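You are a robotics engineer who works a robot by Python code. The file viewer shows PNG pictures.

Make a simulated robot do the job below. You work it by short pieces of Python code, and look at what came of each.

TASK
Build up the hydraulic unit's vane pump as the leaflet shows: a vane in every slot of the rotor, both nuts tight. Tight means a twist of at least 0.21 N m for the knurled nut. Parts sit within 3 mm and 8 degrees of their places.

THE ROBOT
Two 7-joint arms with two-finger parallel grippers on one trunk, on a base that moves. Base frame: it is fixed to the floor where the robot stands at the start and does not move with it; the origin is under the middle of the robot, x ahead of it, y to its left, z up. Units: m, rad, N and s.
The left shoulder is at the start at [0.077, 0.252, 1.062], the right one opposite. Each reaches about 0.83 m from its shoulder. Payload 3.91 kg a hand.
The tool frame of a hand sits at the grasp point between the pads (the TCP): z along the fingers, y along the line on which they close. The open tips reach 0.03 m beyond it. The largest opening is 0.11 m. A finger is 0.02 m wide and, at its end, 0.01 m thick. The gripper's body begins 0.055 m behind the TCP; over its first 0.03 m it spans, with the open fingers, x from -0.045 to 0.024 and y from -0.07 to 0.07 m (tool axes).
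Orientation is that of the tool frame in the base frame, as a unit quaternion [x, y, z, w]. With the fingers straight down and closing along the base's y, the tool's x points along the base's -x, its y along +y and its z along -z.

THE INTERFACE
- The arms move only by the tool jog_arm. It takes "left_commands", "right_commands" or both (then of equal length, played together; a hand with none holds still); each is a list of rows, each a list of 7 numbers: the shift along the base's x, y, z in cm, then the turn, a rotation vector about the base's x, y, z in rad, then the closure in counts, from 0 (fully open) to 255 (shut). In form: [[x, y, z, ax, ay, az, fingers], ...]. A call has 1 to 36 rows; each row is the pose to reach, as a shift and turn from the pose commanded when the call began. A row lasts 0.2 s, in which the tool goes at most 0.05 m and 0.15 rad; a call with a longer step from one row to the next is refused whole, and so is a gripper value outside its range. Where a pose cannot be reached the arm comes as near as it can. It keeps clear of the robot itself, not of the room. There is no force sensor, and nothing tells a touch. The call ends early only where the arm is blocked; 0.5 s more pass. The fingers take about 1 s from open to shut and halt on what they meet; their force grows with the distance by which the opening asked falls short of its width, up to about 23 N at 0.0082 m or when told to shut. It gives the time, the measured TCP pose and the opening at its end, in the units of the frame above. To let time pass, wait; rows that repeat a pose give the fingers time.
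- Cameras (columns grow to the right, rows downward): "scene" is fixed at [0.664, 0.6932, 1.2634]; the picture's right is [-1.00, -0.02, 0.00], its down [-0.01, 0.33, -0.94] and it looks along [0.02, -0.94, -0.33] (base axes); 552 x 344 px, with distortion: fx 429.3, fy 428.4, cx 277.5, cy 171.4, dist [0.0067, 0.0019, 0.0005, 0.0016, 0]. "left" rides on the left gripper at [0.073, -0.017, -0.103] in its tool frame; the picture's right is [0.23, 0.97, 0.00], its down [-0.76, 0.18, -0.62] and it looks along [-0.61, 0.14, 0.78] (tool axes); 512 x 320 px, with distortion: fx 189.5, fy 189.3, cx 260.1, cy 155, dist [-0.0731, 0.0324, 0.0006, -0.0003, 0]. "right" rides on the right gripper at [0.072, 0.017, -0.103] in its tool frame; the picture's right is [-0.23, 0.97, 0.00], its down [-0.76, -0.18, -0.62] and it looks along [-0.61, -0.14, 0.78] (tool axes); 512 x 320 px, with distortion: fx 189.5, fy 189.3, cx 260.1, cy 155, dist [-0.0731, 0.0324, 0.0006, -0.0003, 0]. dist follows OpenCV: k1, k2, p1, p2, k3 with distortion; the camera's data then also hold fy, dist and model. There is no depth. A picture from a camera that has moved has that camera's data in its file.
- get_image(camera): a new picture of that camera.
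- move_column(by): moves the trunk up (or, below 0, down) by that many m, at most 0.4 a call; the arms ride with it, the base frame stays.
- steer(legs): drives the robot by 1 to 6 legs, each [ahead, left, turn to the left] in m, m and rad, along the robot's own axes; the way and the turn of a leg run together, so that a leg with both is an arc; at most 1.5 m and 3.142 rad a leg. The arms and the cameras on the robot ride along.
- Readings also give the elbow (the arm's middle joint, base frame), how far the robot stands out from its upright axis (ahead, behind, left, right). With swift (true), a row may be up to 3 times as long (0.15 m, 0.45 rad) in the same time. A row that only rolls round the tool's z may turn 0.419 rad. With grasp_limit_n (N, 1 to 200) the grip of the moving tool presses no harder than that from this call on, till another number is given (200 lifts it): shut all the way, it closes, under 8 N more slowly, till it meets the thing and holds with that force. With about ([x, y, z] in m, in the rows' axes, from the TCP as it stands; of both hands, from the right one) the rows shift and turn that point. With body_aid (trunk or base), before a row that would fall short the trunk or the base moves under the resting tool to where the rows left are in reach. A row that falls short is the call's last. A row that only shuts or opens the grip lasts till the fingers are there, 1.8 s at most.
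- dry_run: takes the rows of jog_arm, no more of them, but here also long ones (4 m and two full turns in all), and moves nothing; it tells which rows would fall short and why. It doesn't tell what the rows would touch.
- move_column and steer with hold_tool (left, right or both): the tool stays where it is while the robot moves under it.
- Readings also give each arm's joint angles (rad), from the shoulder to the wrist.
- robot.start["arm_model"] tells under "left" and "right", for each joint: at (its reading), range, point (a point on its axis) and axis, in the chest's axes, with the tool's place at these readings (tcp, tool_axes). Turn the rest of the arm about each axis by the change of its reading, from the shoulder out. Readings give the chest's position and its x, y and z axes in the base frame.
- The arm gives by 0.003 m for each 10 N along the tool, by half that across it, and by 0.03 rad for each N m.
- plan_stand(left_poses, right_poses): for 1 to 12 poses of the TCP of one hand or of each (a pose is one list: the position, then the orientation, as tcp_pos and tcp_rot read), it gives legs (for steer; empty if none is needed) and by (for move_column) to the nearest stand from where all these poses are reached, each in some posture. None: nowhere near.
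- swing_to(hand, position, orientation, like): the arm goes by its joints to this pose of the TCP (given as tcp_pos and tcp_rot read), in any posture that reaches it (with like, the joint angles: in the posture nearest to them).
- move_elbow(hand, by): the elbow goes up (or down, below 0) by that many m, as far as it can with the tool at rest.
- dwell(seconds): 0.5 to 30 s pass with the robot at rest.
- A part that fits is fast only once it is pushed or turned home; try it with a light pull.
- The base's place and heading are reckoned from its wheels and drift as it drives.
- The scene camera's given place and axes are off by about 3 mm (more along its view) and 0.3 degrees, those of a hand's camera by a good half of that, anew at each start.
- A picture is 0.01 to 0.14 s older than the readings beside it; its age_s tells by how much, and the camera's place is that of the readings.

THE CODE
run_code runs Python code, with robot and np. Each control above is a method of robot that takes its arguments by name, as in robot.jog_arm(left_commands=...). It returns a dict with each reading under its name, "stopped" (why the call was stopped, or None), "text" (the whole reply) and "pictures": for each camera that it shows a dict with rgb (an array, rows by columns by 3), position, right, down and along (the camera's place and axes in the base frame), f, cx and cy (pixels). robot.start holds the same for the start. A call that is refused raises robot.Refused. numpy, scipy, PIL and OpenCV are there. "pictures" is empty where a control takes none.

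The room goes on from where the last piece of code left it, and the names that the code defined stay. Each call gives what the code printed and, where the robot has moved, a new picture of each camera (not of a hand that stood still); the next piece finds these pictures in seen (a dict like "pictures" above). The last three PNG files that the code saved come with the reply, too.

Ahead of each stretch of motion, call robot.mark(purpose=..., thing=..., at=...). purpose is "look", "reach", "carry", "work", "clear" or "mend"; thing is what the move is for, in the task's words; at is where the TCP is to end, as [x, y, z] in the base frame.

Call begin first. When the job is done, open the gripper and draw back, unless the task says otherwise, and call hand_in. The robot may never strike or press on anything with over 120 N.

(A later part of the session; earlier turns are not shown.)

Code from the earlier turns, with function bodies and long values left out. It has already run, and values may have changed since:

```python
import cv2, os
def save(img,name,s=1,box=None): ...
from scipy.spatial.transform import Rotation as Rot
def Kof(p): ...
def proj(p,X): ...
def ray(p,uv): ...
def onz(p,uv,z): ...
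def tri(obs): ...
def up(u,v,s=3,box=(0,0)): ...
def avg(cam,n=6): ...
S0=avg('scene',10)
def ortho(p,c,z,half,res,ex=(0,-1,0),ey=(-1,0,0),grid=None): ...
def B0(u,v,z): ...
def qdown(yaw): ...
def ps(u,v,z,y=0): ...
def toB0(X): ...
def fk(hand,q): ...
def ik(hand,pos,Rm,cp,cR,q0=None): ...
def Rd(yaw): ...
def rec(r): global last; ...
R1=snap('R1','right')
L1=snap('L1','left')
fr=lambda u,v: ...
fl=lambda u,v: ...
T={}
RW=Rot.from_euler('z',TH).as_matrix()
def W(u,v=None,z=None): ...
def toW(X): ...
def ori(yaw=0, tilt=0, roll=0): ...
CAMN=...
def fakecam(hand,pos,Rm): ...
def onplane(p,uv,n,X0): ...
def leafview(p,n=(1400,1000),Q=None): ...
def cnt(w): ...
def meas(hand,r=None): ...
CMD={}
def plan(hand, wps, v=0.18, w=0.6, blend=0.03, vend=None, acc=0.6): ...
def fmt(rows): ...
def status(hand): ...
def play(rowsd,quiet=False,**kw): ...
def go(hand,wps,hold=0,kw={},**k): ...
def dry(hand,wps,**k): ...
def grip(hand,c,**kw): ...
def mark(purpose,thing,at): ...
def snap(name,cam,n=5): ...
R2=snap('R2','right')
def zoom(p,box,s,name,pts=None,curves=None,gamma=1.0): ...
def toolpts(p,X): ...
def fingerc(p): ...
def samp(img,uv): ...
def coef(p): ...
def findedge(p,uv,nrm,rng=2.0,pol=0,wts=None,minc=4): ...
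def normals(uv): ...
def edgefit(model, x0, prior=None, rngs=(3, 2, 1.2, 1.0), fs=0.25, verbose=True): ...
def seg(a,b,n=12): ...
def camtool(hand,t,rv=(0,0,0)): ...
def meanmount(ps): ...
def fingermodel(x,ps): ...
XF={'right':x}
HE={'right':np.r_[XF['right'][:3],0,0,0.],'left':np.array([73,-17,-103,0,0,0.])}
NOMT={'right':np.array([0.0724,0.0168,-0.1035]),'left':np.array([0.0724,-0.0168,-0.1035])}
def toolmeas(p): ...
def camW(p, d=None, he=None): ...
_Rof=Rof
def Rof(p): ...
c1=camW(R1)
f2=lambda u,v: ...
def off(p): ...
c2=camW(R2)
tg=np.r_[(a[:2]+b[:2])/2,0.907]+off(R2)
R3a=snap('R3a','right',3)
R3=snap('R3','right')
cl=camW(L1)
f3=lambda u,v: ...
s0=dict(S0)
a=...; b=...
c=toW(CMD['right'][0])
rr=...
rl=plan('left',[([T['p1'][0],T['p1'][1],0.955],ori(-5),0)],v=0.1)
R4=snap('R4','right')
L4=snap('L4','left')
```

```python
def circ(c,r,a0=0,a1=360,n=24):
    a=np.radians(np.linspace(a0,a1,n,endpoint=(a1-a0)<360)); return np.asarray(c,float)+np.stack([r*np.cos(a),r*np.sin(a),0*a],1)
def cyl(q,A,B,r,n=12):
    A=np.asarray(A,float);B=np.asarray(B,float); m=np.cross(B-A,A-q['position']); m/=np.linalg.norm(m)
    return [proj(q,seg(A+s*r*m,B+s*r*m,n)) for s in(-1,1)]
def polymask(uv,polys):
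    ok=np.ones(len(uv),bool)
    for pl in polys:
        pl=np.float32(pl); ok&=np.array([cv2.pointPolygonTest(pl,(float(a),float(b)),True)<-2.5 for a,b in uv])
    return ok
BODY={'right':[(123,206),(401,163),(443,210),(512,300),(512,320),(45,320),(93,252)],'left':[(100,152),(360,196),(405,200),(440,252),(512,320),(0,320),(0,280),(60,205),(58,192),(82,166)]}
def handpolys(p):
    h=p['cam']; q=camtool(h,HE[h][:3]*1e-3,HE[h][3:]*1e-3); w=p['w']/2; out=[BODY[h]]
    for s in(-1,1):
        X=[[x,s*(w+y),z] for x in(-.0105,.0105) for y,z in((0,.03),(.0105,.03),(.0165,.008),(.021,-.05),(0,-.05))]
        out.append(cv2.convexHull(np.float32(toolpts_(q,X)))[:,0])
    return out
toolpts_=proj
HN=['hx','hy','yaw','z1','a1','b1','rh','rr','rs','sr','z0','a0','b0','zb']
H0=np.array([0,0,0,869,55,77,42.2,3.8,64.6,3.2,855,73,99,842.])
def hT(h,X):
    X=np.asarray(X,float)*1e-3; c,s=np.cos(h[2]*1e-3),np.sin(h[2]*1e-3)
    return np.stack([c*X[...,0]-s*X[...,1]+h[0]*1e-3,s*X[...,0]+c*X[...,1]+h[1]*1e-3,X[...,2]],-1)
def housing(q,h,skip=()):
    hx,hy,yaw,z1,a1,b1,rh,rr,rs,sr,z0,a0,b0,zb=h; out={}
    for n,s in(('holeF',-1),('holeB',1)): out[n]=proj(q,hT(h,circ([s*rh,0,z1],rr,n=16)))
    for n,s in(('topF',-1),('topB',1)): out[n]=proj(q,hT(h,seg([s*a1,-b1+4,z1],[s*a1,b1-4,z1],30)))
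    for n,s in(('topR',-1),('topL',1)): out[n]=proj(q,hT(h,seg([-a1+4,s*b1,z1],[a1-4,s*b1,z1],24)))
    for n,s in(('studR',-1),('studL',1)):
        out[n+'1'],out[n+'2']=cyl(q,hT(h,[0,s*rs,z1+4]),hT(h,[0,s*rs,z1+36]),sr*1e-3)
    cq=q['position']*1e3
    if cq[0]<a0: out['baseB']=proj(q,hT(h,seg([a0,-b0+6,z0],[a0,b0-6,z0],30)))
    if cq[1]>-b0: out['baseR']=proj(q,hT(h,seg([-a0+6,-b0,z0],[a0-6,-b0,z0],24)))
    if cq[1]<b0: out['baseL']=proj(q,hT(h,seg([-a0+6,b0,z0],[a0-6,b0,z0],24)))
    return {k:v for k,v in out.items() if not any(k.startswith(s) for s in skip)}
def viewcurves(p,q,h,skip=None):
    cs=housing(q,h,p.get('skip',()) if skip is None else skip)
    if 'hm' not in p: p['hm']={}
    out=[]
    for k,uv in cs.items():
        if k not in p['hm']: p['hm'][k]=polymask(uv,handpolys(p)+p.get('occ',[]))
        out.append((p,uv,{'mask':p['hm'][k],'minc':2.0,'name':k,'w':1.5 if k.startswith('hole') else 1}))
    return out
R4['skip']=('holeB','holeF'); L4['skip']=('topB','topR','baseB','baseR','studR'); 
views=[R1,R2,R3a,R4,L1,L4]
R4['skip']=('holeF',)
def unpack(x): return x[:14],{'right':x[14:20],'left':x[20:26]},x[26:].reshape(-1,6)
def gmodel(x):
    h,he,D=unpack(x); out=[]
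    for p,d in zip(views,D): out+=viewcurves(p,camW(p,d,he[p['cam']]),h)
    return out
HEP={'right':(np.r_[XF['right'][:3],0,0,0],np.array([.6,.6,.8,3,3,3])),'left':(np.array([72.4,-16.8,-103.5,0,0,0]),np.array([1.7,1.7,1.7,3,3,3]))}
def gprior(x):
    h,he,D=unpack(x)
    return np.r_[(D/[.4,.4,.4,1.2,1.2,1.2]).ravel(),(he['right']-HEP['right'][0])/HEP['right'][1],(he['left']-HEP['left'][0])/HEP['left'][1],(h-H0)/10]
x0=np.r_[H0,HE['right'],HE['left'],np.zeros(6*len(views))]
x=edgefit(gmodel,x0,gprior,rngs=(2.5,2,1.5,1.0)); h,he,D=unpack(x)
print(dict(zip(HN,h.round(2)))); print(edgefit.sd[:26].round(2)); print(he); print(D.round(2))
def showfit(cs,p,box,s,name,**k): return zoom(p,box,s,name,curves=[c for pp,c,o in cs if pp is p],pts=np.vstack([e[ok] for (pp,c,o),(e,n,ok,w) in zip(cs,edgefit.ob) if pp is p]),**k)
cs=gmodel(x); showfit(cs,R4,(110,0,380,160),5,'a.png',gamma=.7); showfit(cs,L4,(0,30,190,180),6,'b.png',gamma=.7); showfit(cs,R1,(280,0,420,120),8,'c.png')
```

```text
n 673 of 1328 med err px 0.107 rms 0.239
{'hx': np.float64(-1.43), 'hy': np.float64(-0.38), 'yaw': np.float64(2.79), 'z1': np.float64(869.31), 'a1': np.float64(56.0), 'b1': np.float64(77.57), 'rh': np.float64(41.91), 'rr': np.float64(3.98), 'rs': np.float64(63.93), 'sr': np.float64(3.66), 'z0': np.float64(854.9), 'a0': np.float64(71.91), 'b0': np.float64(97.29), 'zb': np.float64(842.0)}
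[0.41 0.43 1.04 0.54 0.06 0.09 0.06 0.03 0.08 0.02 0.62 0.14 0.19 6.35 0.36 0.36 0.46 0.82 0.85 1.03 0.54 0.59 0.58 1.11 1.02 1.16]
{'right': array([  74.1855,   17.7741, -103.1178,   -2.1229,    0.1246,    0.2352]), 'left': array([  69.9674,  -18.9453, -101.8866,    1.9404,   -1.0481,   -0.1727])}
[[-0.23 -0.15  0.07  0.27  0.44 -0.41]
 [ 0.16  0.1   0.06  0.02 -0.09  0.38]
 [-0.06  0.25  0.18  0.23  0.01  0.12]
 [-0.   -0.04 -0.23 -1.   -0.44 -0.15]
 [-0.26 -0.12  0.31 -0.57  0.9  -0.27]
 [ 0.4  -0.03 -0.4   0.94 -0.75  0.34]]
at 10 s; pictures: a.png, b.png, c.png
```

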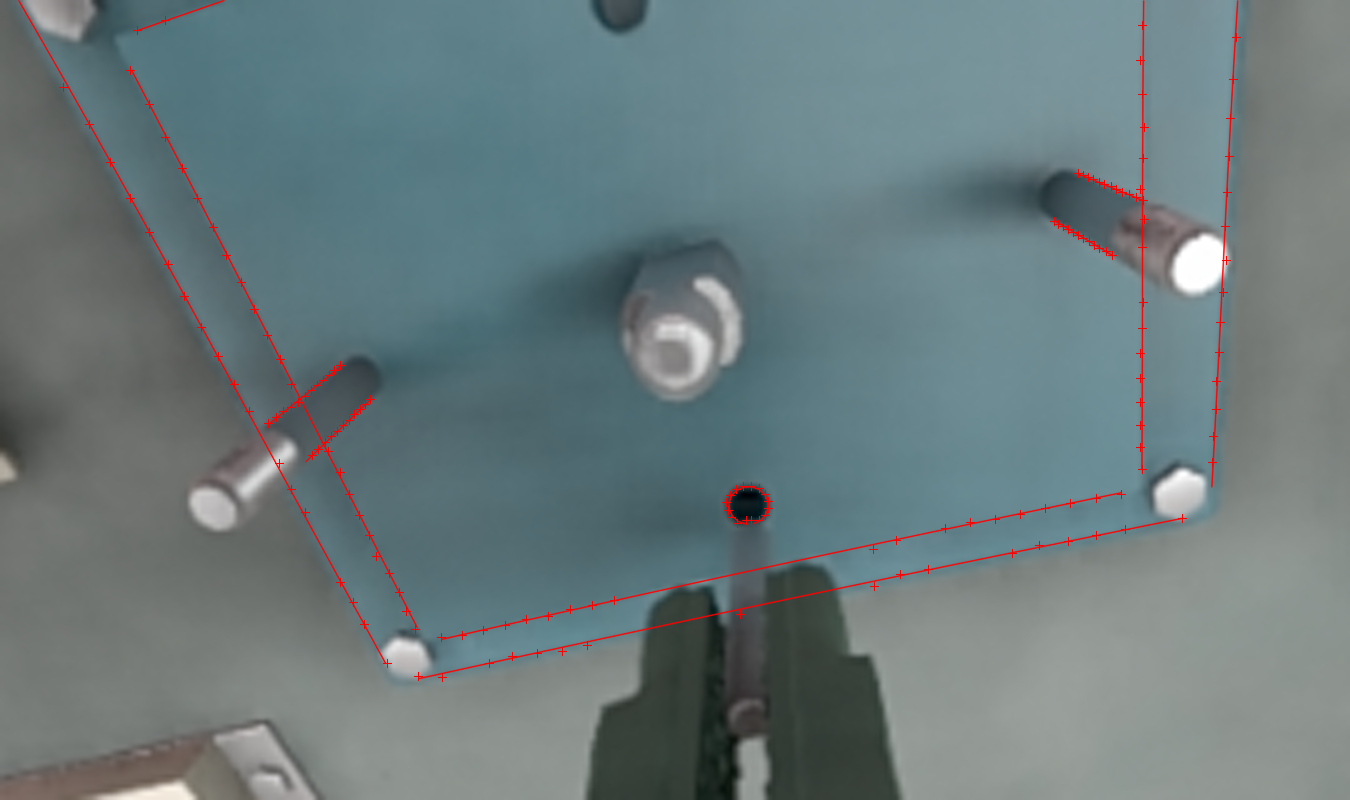

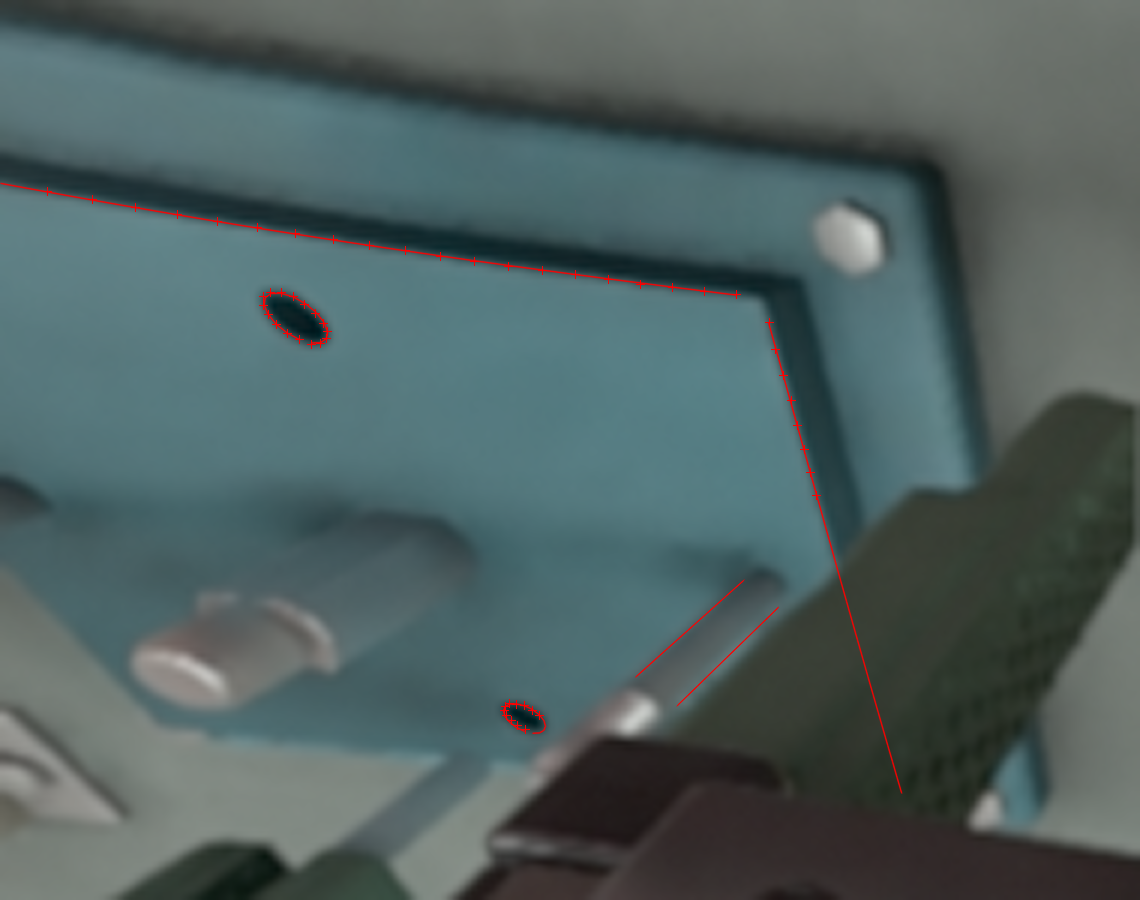

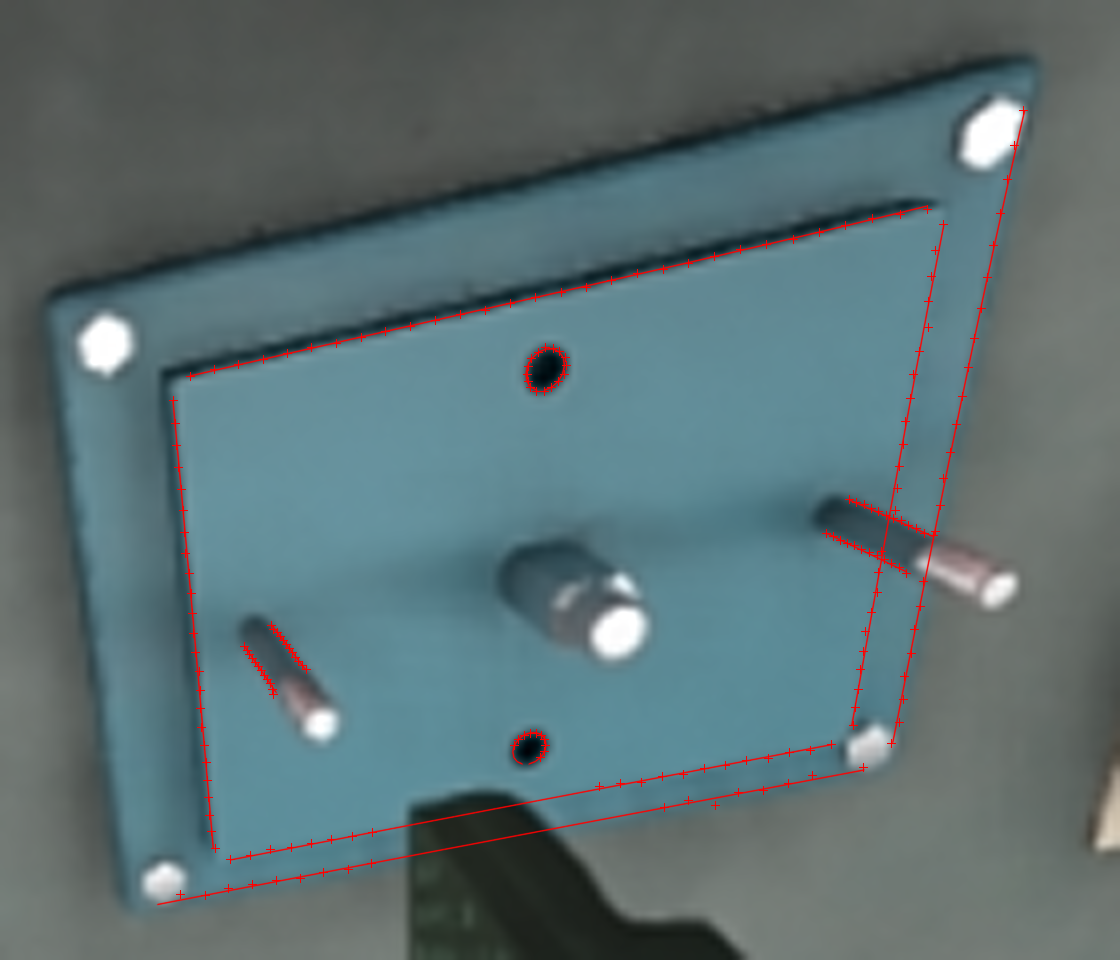

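```python
HH=h.copy(); HE.update({k:v.copy() for k,v in he.items()})
for p,d in zip(views,D): p['d']=d.copy()
def fitpin(pr,pl,x0=(0,0,0,0,3.5),zr=(0.0,0.055),zl=(0.036,0.056)):
    qr=camW(pr); ql=camW(pl) if pl else None; pos,Rm=qr['tool']
    def ax(x,z): return pos+Rm@np.array([(x[0]+x[2]*(z-.03))*1e-3,(x[1]+x[3]*(z-.03))*1e-3,z])
    def m(x):
        a,b=cyl(qr,ax(x,.04),ax(x,zr[1]),x[4]*1e-3,12)
        out=[(pr,a,{'minc':2}),(pr,b,{'minc':2})]
        out.append((pr,proj(qr,circ(ax(x,x[5]*1e-3),x[4]*1e-3-.0003,-70,70,12)),{'minc':2}))
        if pl: out+=[(pl,c,{'minc':1.5}) for c in cyl(ql,ax(x,zl[0]),ax(x,zl[1]),x[4]*1e-3,16)]
        return out
    x=edgefit(m,list(x0)+[7],lambda x:[x[1]/.3,x[3]/8,x[2]/25,(x[5]-7)/1.5,(x[4]-3.5)/.3],rngs=(2.5,1.5,1,1))
    print('pin in tool',x,edgefit.sd); return x,ax,m
x,ax,m=fitpin(R4,L4)
cs=m(x); save(np.hstack([showfit(cs,R4,(240,85,280,160),12,None,gamma=.6),showfit(cs,L4,(40,120,115,195),12,None,gamma=.6)]),'a.png')
save(np.hstack([zoom(R4,(240,85,280,160),12,None,gamma=.6),zoom(L4,(40,120,115,195),12,None,gamma=.6)]),'b.png')
holeB=hT(HH,[HH[6],0,HH[3]]); holeF=hT(HH,[-HH[6],0,HH[3]])
print('hole',holeB,'tool',camW(R4)['tool'][0]); 
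for z in (0.007,0.03,0.06,0.065,0.08): print(z,(ax(x,z)-holeB)*1000)
```

```text
n 58 of 68 med err px 0.087 rms 0.215
pin in tool [ 0.8196  0.001  13.7389  4.2274  3.6072  4.9466] [0.1054 0.0556 5.5717 2.4771 0.0238 0.3298]
hole [ 0.0405 -0.0003  0.8693] tool [0.0416 0.0003 0.9481]
0.007 [ 0.6066  0.44   71.8204]
0.03 [ 0.3387  0.5104 48.8197]
0.06 [-0.0107  0.6023 18.8187]
0.065 [-0.0689  0.6176 13.8186]
0.08 [-0.2436  0.6635 -1.1819]
at 10 s; pictures: a.png, b.png
```

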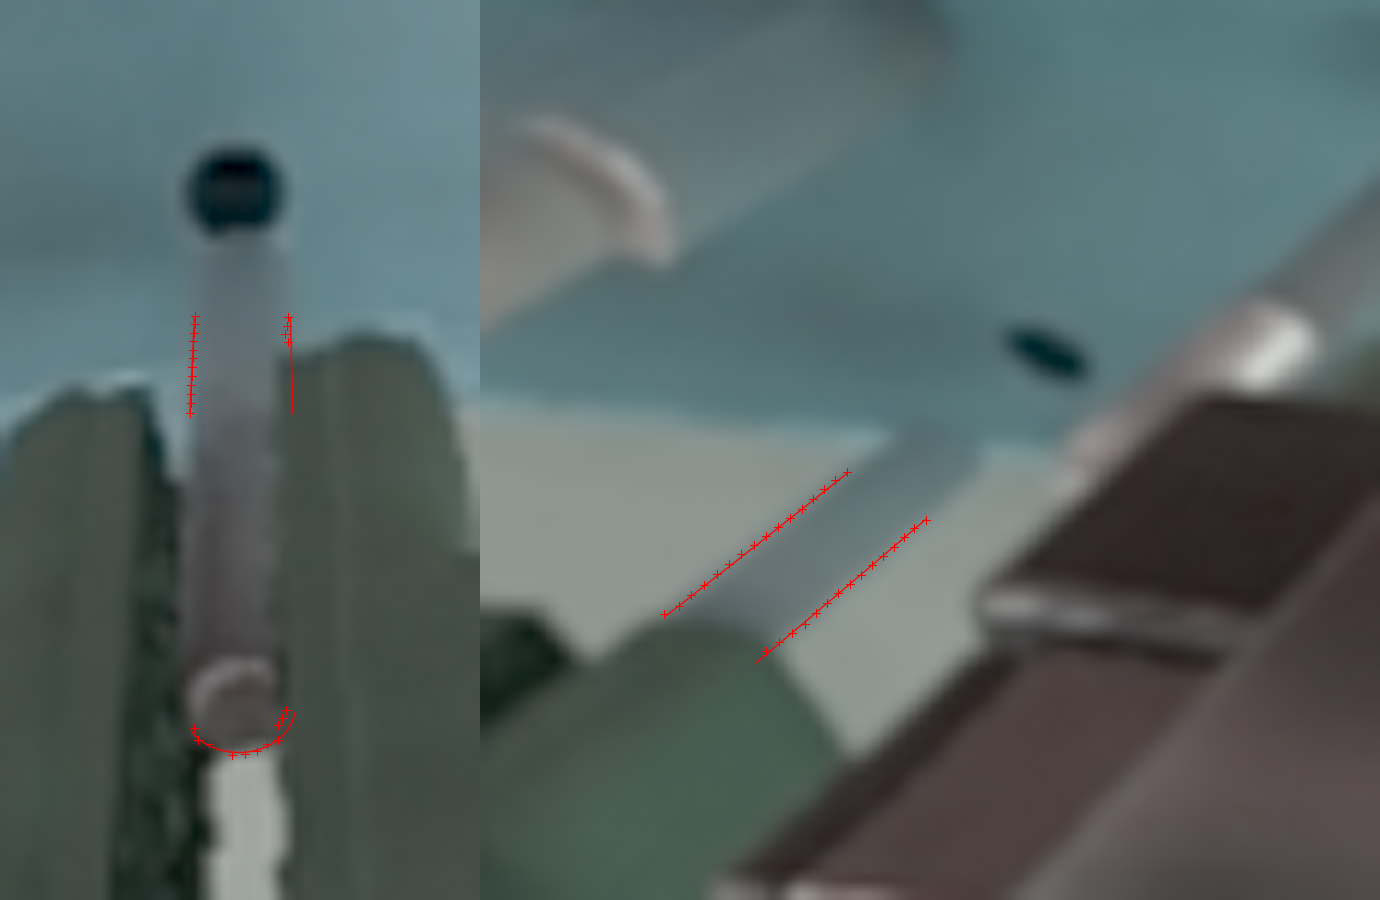

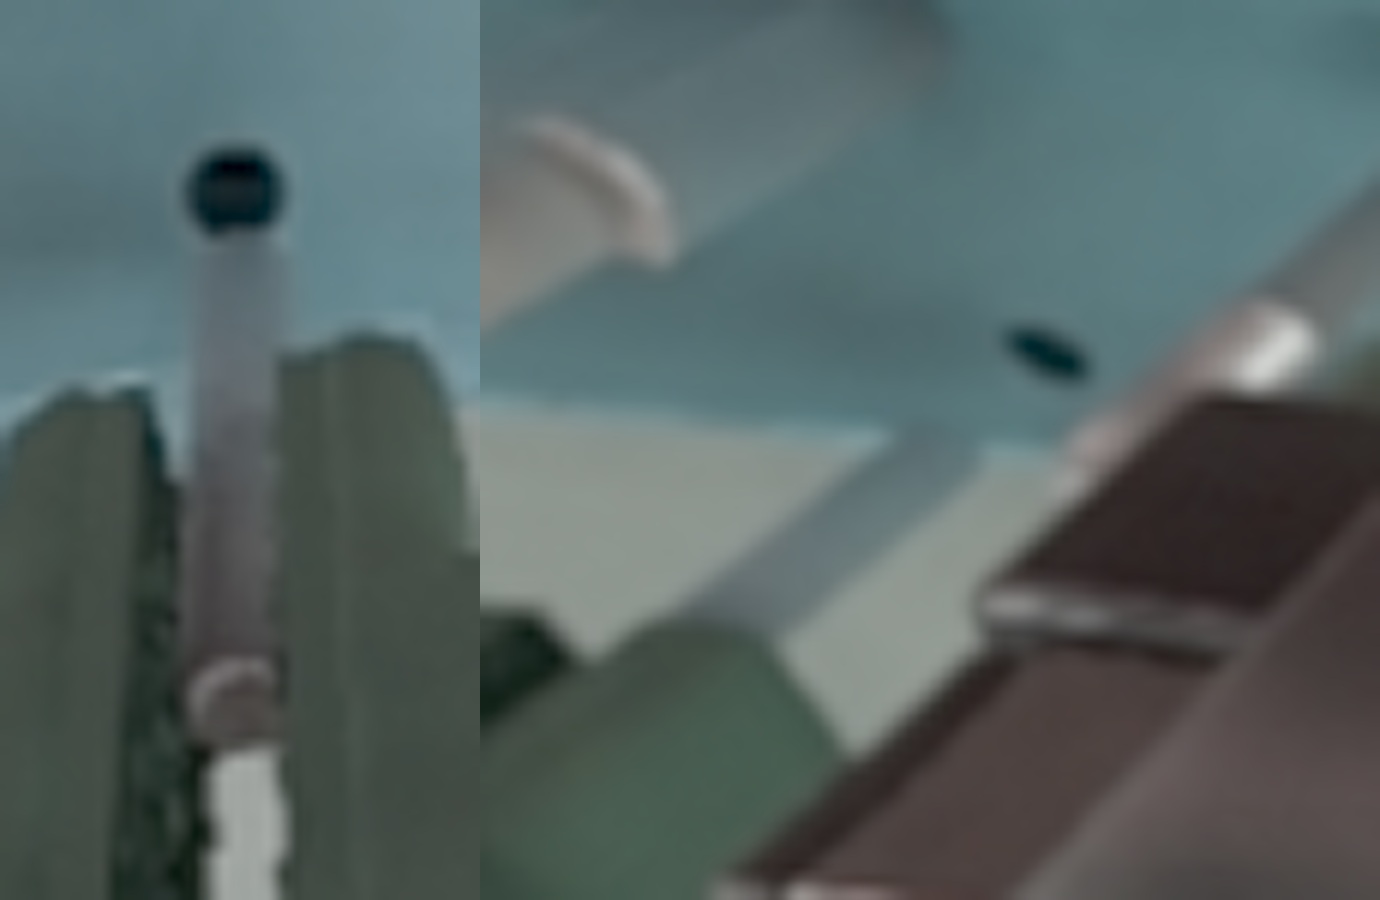

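```python
ql=camW(L4); qr=camW(R4)
for z in (0.058,0.06,0.062,0.064): print(z,proj(ql,circ(ax(x,z),.0032,n=40)).max(0),proj(ql,circ(ax(x,z),.0032,n=40)).min(0),proj(qr,circ(ax(x,z),.0032,n=40)).min(0))
print(up(982-480,422,12,(40,120)),up(240,232,12,(240,85)))
def cmdW(h): return toW(CMD[h][0])
def nudge(hand,d,v=0.04,g=None,R=None,**k): return go(hand,[(cmdW(hand)+np.array(d)*1e-3,R,g)],v=v,acc=0.3,**k)
def locate(p,verbose=True):
    def m(d): return viewcurves(p,camW(p,d),HH)
    p['d']=edgefit(m,np.zeros(6),lambda d:d/[.5,.5,.5,1.5,1.5,1.5],rngs=(2,1.3,1.0),verbose=verbose)
    if verbose: print(p['name'],'d',p['d'].round(2),'tool',camW(p)['tool'][0].round(5),'cmd-tool',(off(p)*1e3).round(2))
    return m
nudge('right',[0.0,-0.6,-15])
R5=snap('R5','right');L5=snap('L5','left'); R5['skip']=('holeB','holeF'); L5['skip']=L4['skip']+('holeB',)
locate(R5);locate(L5)
x,ax,m=fitpin(R5,L5,x[:5])
for z in (0.007,0.03,0.06,0.065): print(z,(ax(x,z)-holeB)*1000)
save(np.hstack([zoom(R5,(240,85,280,160),12,None,gamma=.6),zoom(L5,(40,120,115,195),12,None,gamma=.6)]),'b.png')
```

```text
0.058 [ 77.8416 161.8063] [ 71.5796 157.7111] [256.2295 106.2181]
0.06 [ 79.1137 160.7188] [ 72.9212 156.6326] [256.2706 105.2781]
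0.062 [ 80.366  159.6462] [ 74.2412 155.5693] [256.3109 104.3553]
0.064 [ 81.5991 158.5884] [ 75.5402 154.5208] [256.3505 103.4493]
[ 81.375  154.7083] [259.5417 103.875 ]
right t 11.2 tcpW [ 0.0432 -0.0006  0.933 ] meas-cmd mm [ 1. -0.  0.] rot mrad [ 0.6 -1.9 -2.4] w 0.0065 q [2.274, 0.161, -1.564, 1.51, -1.436, 1.609, -1.778] 
n 140 of 234 med err px 0.112 rms 0.235
R5 d [-0.63 -0.15 -0.1  -1.43  0.16 -1.53] tool [ 0.042  -0.0006  0.9332] cmd-tool [ 0.23 -0.01 -0.16]
n 44 of 94 med err px 0.09 rms 0.154
L5 d [ 0.3  -0.13 -0.22  0.74 -0.37  0.66] tool [-0.0583  0.2123  0.9548] cmd-tool [1.06 0.47 0.18]
n 47 of 68 med err px 0.066 rms 0.253
pin in tool [ 0.4624 -0.1863 11.3129  2.4765  3.6324  5.448 ] [0.0884 0.0418 5.3671 1.836  0.02   0.2968]
0.007 [ 1.302  -0.5855 56.8468]
0.03 [ 1.067  -0.5833 33.8464]
0.06 [ 0.7604 -0.5804  3.846 ]
0.065 [ 0.7093 -0.5799 -1.1541]
at 11 s; pictures: scene, right, b.png
```

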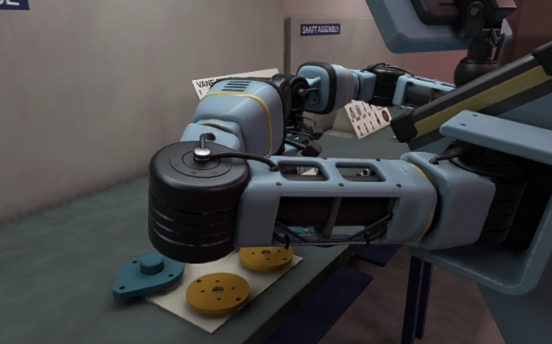

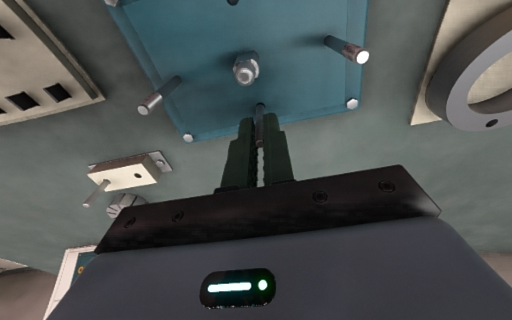

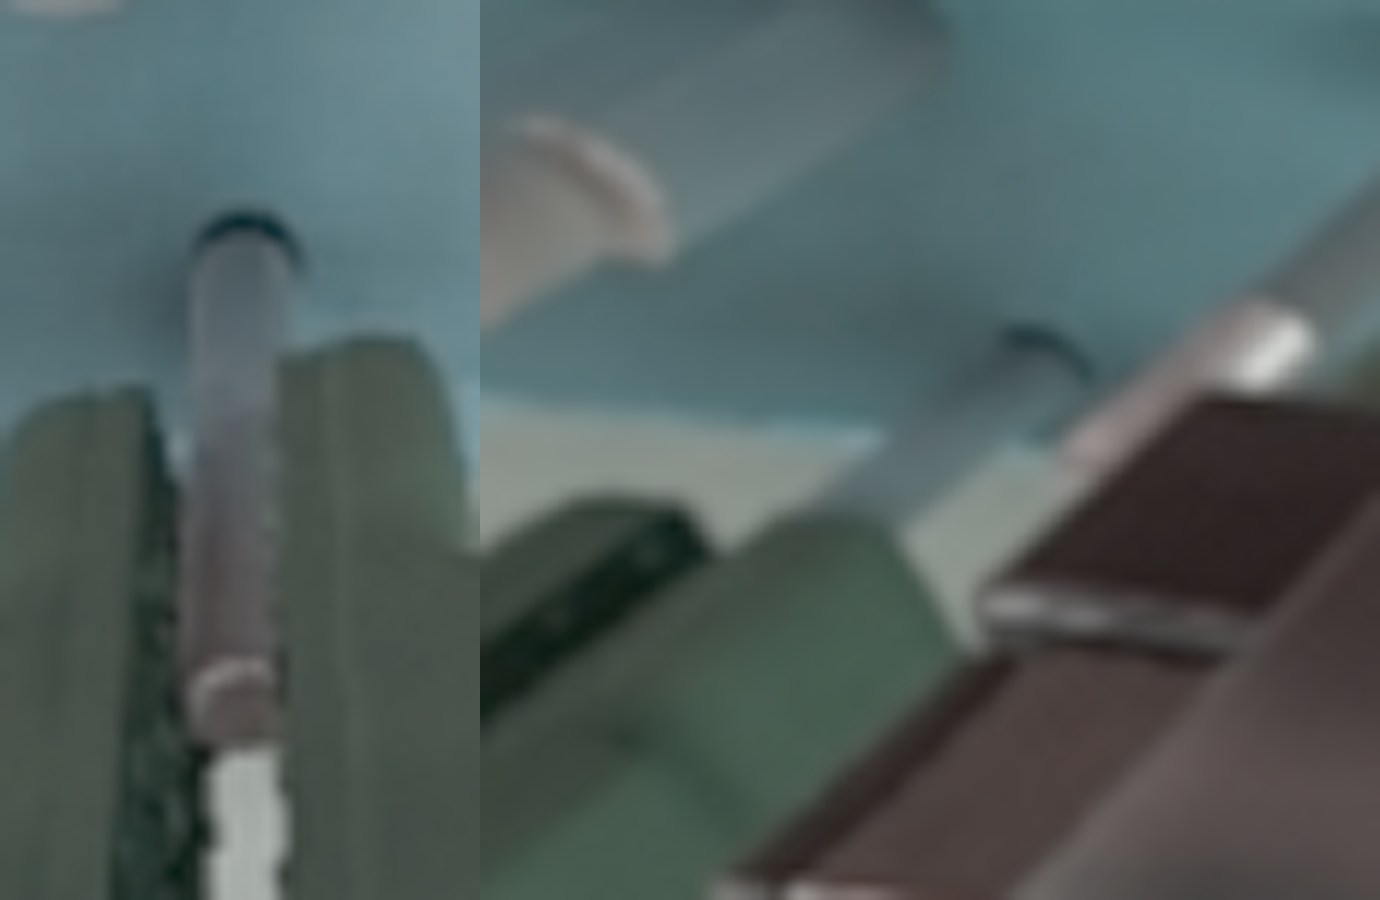

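```python
mark('work','first dowel pin',cmdW('right')+[0,0,-0.014])
c=cmdW('right')+[-0.0006,0.0004,0]
play({'right':np.array([np.r_[RW@np.array([-0.0006,0.0004,dz]),0,0,0,255] for dz in (0,-0.001,-0.003,-0.006,-0.009)])})
R6=snap('R6','right');L6=snap('L6','left'); R6['skip']=('holeB','holeF'); L6['skip']=L5['skip']
locate(R6);locate(L6)
save(np.hstack([zoom(R6,(240,85,280,160),12,None,gamma=.6),zoom(L6,(40,120,115,195),12,None,gamma=.6)]),'b.png')
```

```text
right t 12.5 tcpW [ 0.0401 -0.0003  0.9235] meas-cmd mm [-1.5 -0.1 -0.5] rot mrad [ 0.6 -1.9 -2.4] w 0.0065 q [2.26, 0.162, -1.573, 1.518, -1.45, 1.595, -1.773] 
n 143 of 234 med err px 0.131 rms 0.288
R6 d [ 0.11  0.04  0.51 -1.34  0.25 -0.44] tool [ 0.0413 -0.0002  0.9241] cmd-tool [ 0.26 -0.04 -0.09]
n 44 of 94 med err px 0.086 rms 0.133
L6 d [ 0.4  -0.09 -0.19  0.72 -0.46  0.66] tool [-0.0582  0.2124  0.9548] cmd-tool [0.95 0.47 0.24]
at 13 s; pictures: scene, right, b.png
```

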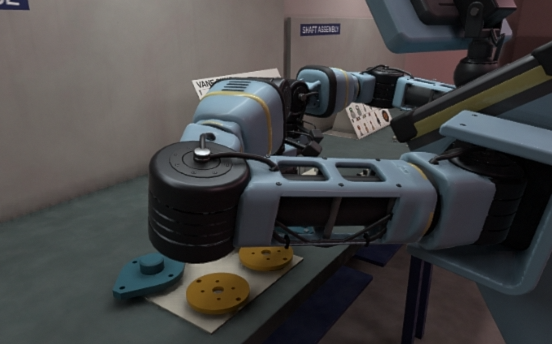

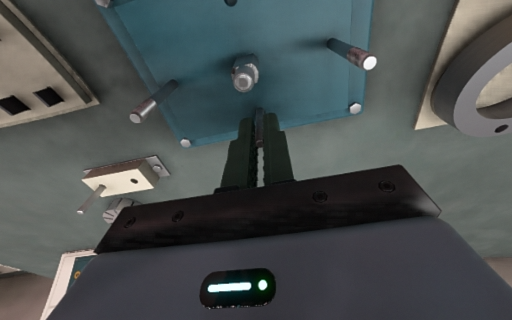

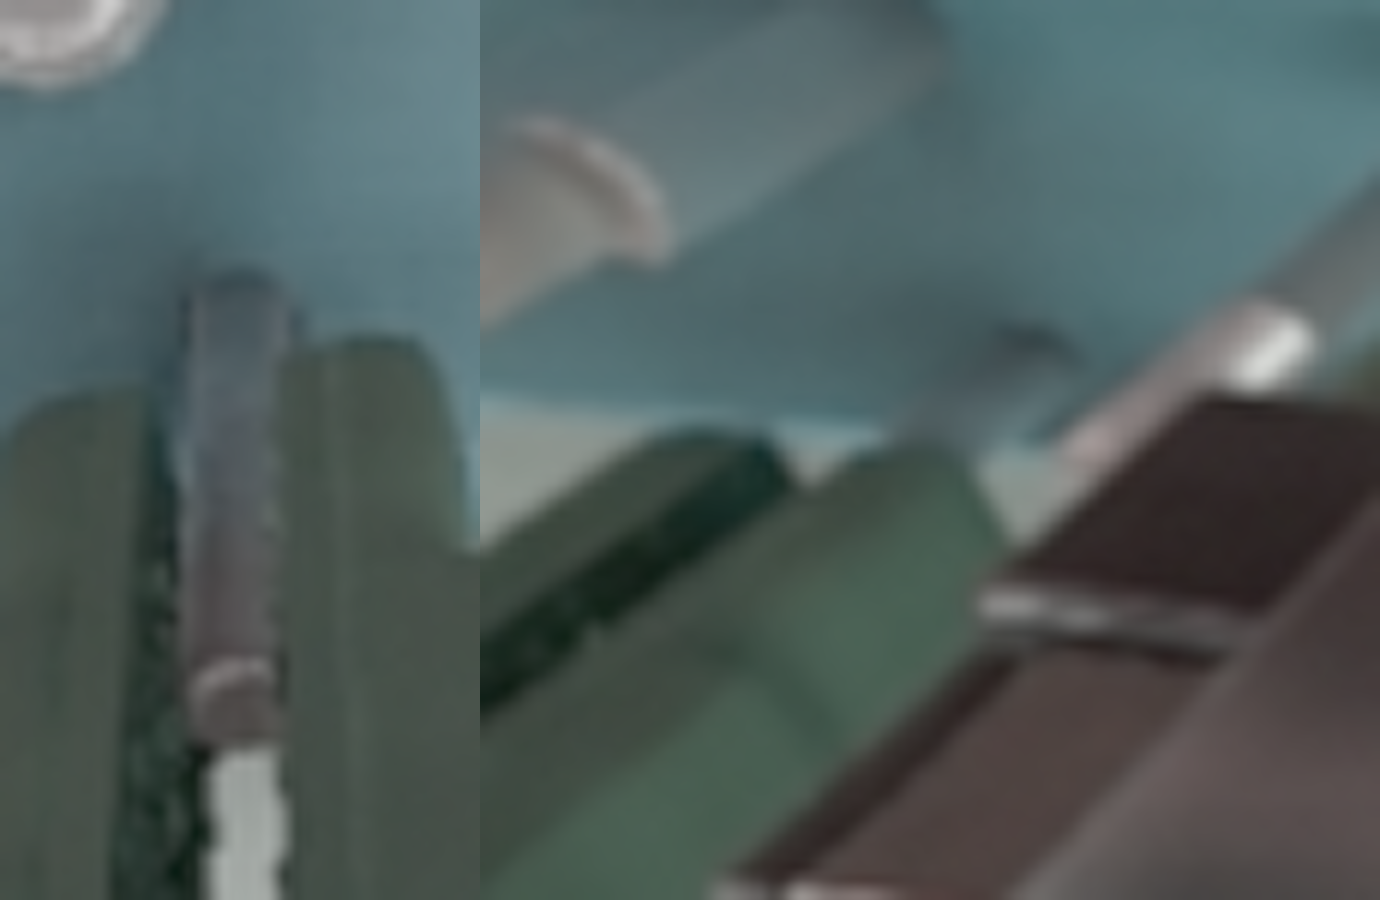

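```python
nudge('right',[0,0,-8],v=0.02)
R7=snap('R7','right');L7=snap('L7','left'); R7['skip']=('holeB','holeF'); L7['skip']=L5['skip']
locate(R7)
save(np.hstack([zoom(R7,(240,85,280,160),12,None,gamma=.6),zoom(L7,(40,120,115,195),12,None,gamma=.6)]),'b.png')
```

```text
right t 13.5 tcpW [ 0.0422 -0.0008  0.9207] meas-cmd mm [ 0.6 -0.6  4.7] rot mrad [ 1.2 -3.8 -2.4] w 0.0065 q [2.253, 0.162, -1.578, 1.522, -1.459, 1.59, -1.772] 
n 141 of 234 med err px 0.136 rms 0.291
R7 d [-0.63  0.3  -0.53 -1.59  0.92 -0.18] tool [ 0.041  -0.0002  0.9197] cmd-tool [ 0.58  0.03 -3.75]
at 14 s; pictures: scene, right, b.png
```

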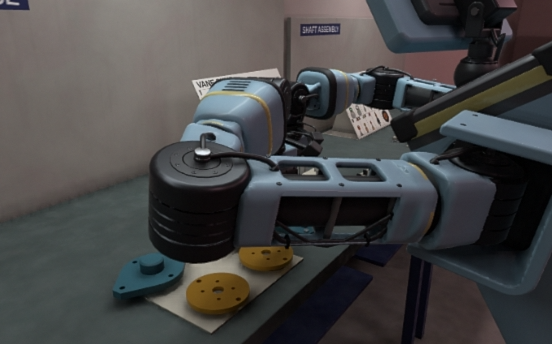

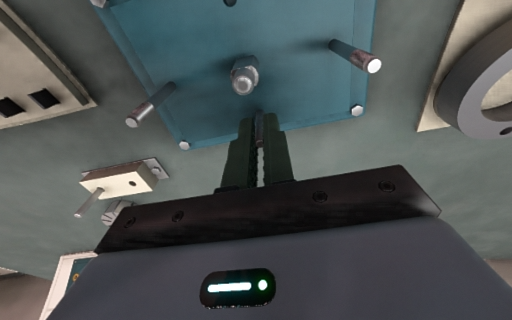

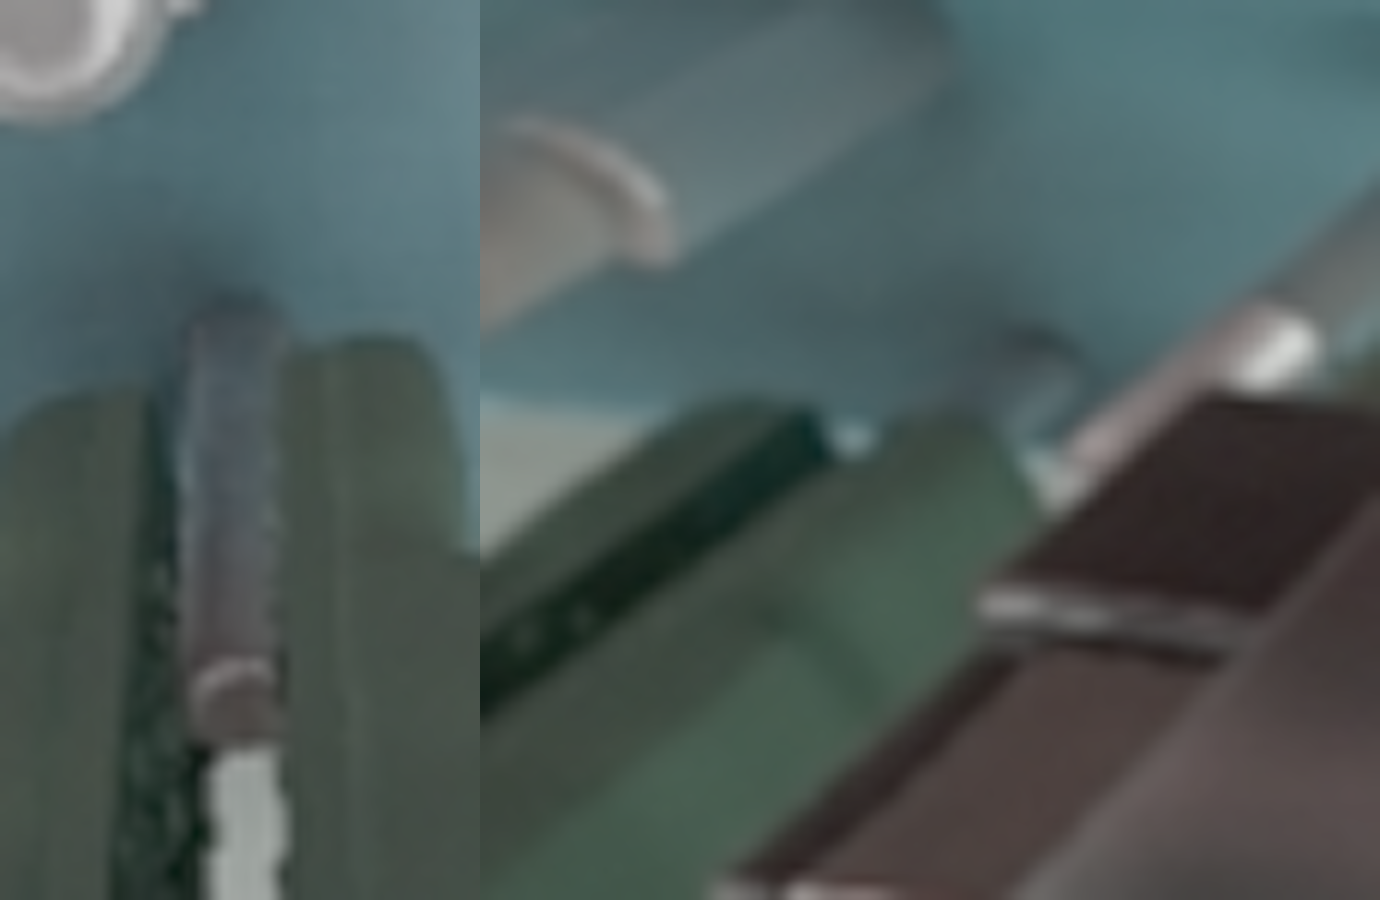

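```python
nudge('right',[0,0,-3],v=0.02)
R8=snap('R8','right',3); R8['skip']=('holeB','holeF'); locate(R8)
nudge('right',[0,0,8],v=0.02)
R9=snap('R9','right',3); R9['skip']=('holeB','holeF'); locate(R9)
save(np.hstack([zoom(p,(240,85,280,160),12,None,gamma=.6) for p in (R7,R8,R9)]),'b.png')
```

```text
right t 14.1 tcpW [ 0.0421 -0.0008  0.9206] meas-cmd mm [ 0.5 -0.6  7.6] rot mrad [-0.7 -4.4 -2.4] w 0.0065 q [2.251, 0.162, -1.578, 1.522, -1.461, 1.588, -1.772] 
n 138 of 234 med err px 0.128 rms 0.286
R8 d [-0.6   0.35 -0.53 -0.88  0.5  -0.35] tool [ 0.0409 -0.0002  0.9197] cmd-tool [ 0.7  -0.02 -6.7 ]
right t 15.1 tcpW [ 0.0415 -0.0009  0.9201] meas-cmd mm [-0.1 -0.7 -0.9] rot mrad [-1.9 -0.6 -2.4] w 0.0065 q [2.253, 0.162, -1.574, 1.52, -1.456, 1.593, -1.772] 
n 142 of 234 med err px 0.148 rms 0.305
R9 d [-0.35 -0.17 -0.09 -0.89 -0.96 -1.54] tool [ 0.041  -0.0002  0.9204] cmd-tool [ 0.58 -0.02  0.65]
at 15 s; pictures: scene, b.png
```

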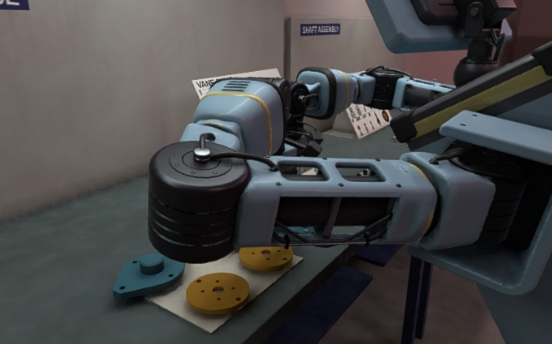

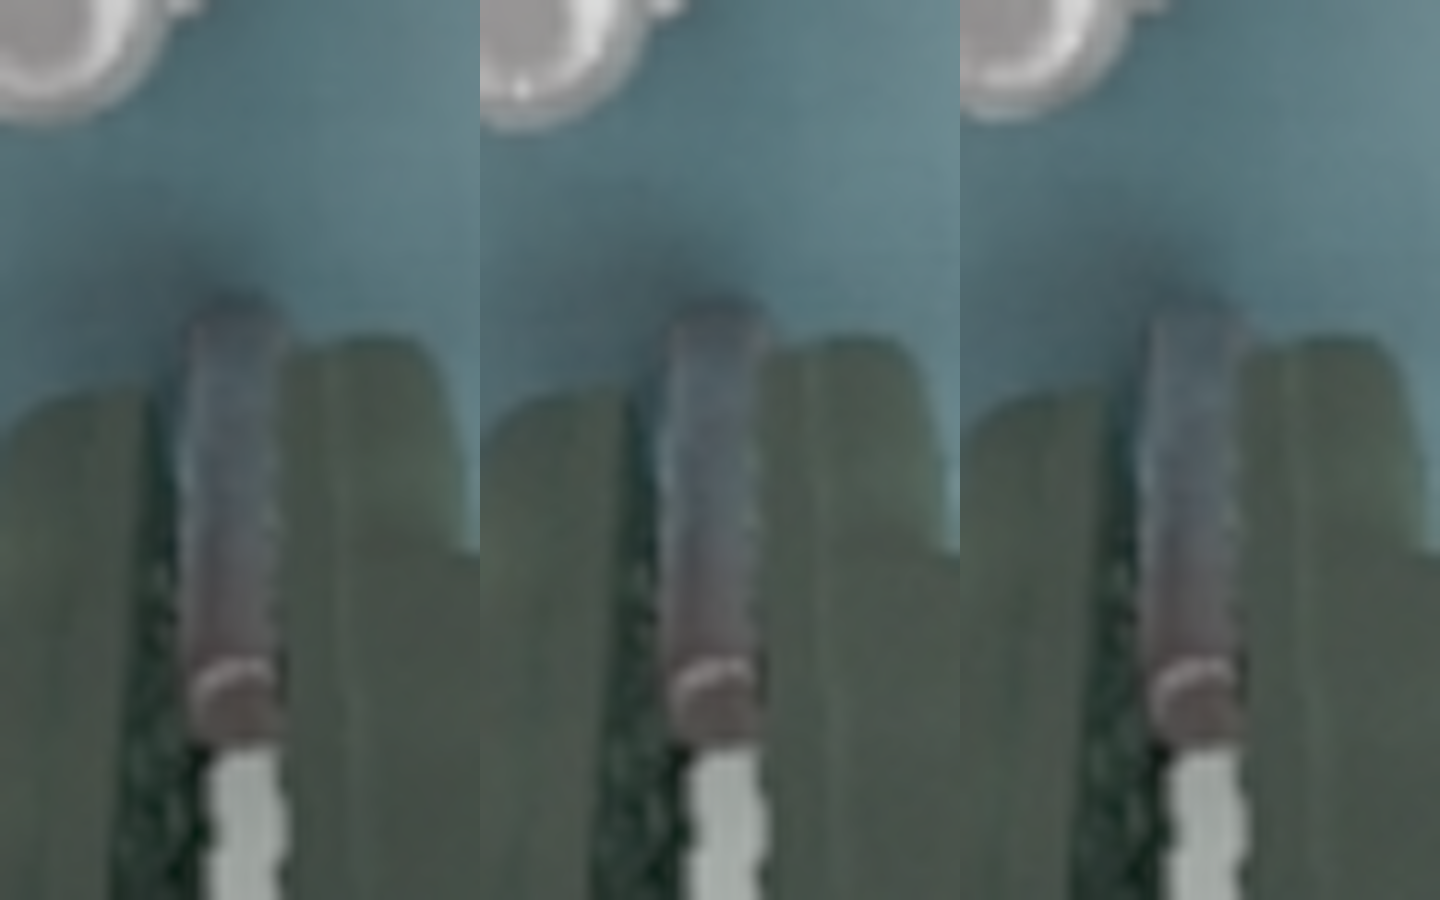

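```python
for p in (R3,): locate(p)
def pinmodel(x,ps,z0=0.866,z1=0.897):
    out=[]
    for p in ps:
        q=camW(p); A=np.array([x[0]*1e-3,x[1]*1e-3,z0]); B=np.array([(x[0]+x[2])*1e-3,(x[1]+x[3])*1e-3,z1])
        for c in cyl(q,A,B,x[4]*1e-3,14): out.append((p,c,{'minc':2,'mask':polymask(c,handpolys(p))}))
    return out
ps=[R2,R3a,R4,R5,R7,L1]
x=edgefit(lambda x:pinmodel(x,ps),[99,-230,0,0,3.5],lambda x:[x[2]/.3,x[3]/.3],rngs=(2,1.5,1));print(x,edgefit.sd); PIN2=x.copy()
cs=pinmodel(x,ps)
save(np.hstack([showfit(cs,R3a,(180,110,230,170),10,None,gamma=.7),showfit(cs,R7,(65,165,115,225),10,None,gamma=.7),showfit(cs,L1,(0,80,50,140),10,None,gamma=.7)]),'a.png')
for p in (R2,R3a,R3,R4,R5,R6): print(p['name'],camW(p)['tool'][0],off(p)*1e3)
```

```text
n 22 of 242 med err px 0.104 rms 0.192
R3 d [-0.02  0.34  0.24  0.12  0.02  0.61] tool [ 0.0995 -0.1807  0.9077] cmd-tool [ 0.69 -0.53 -0.02]
n 153 of 168 med err px 0.124 rms 0.247
[  97.7645 -228.658    -0.0007    0.0184    3.8864] [0.1132 0.1516 0.1319 0.1724 0.024 ]
R2 [ 0.0999 -0.1795  0.9644] [ 0.6211 -1.5256  0.6238]
R3a [ 0.0995 -0.1814  0.9074] [0.6745 0.1696 0.2657]
R3 [ 0.0995 -0.1807  0.9077] [ 0.6854 -0.5272 -0.0222]
R4 [0.0416 0.0003 0.9481] [ 0.6335 -0.2778 -0.1317]
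R5 [ 0.042  -0.0006  0.9332] [ 0.232  -0.0086 -0.1568]
R6 [ 0.0413 -0.0002  0.9241] [ 0.2639 -0.0363 -0.0852]
at 15 s; pictures: a.png
```

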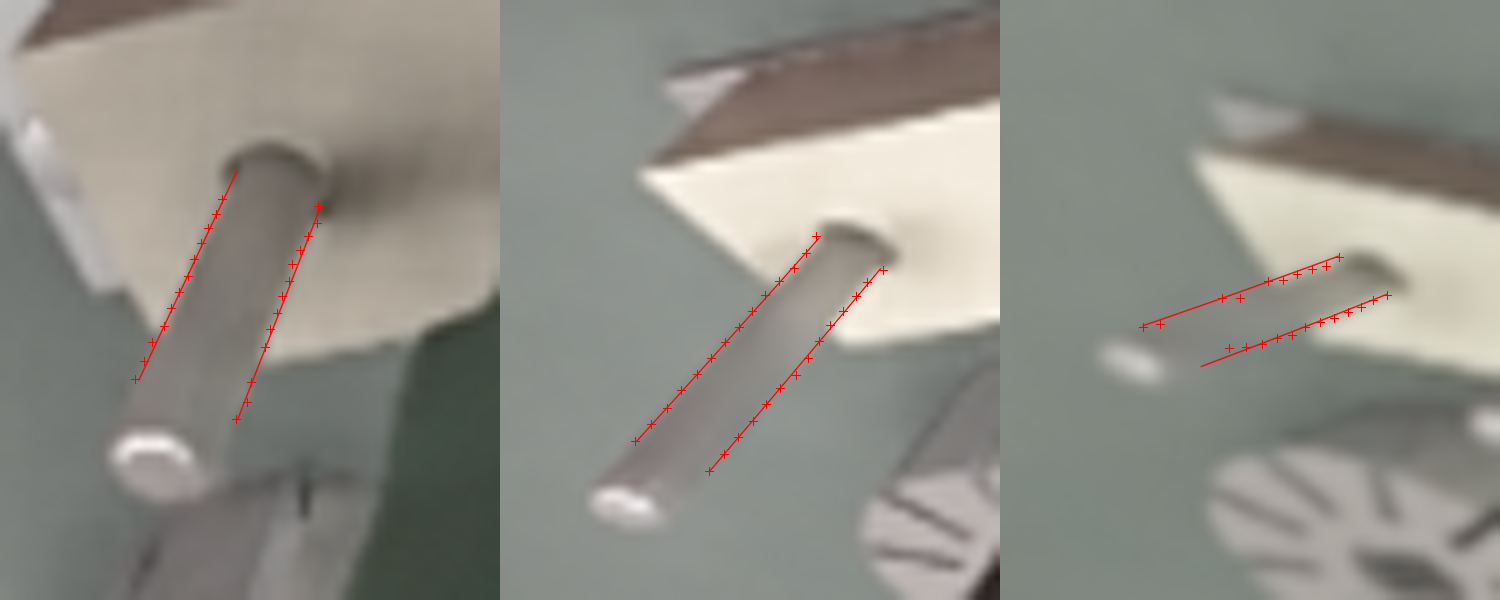

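```python
c=cmdW('right')
mark('clear','first dowel pin',[c[0],c[1],0.96])
play({'right':np.array([[0,0,-0.001,0,0,0,cnt(0.02)],[0,0,-0.001,0,0,0,cnt(0.02)]])})
tg=np.array([0.0985,-0.2292,0.9075])
mark('reach','second dowel pin',tg)
go('right',[([c[0],c[1],0.963],None,None,0.12),([0.06,-0.06,0.965],None,None),([tg[0],tg[1],0.957],None,None),(tg,None,None,0.09)],acc=0.4)
R10=snap('R10','right',4);L10=snap('L10','left',4); L10['skip']=('holeB','studR','baseB'); locate(L10)
q=camW(R10); print(q['tool'][0])
save(np.hstack([zoom(R10,(215,70,305,195),8,None,gamma=0.6,curves=[toolpts_(camtool('right',HE['right'][:3]*1e-3,HE['right'][3:]*1e-3),seg([0,0,0.005],[0,0,.045]))]),zoom(L10,(0,70,125,195),8,None,gamma=0.6)]),'a.png')
```

```text
right t 15.6 tcpW [ 0.042  -0.0008  0.9198] meas-cmd mm [ 0.4 -0.6 -0.2] rot mrad [-1.9 -0.6 -2.4] w 0.0196 q [2.253, 0.162, -1.576, 1.52, -1.457, 1.592, -1.772] 
right t 18.5 tcpW [ 0.0973 -0.2286  0.9058] meas-cmd mm [-1.2  0.6 -1.7] rot mrad [-1.9 -0.6 -2.4] w 0.0196 q [2.22, 0.695, -1.59, 1.632, -1.504, 1.604, -2.192] 
n 64 of 172 med err px 0.131 rms 0.339
L10 d [ 0.74 -0.49 -0.44  2.63  1.22  1.22] tool [-0.0582  0.2122  0.9552] cmd-tool [ 0.92  0.59 -0.16]
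[ 0.0979 -0.2291  0.906 ]
at 19 s; pictures: scene, right, a.png
```

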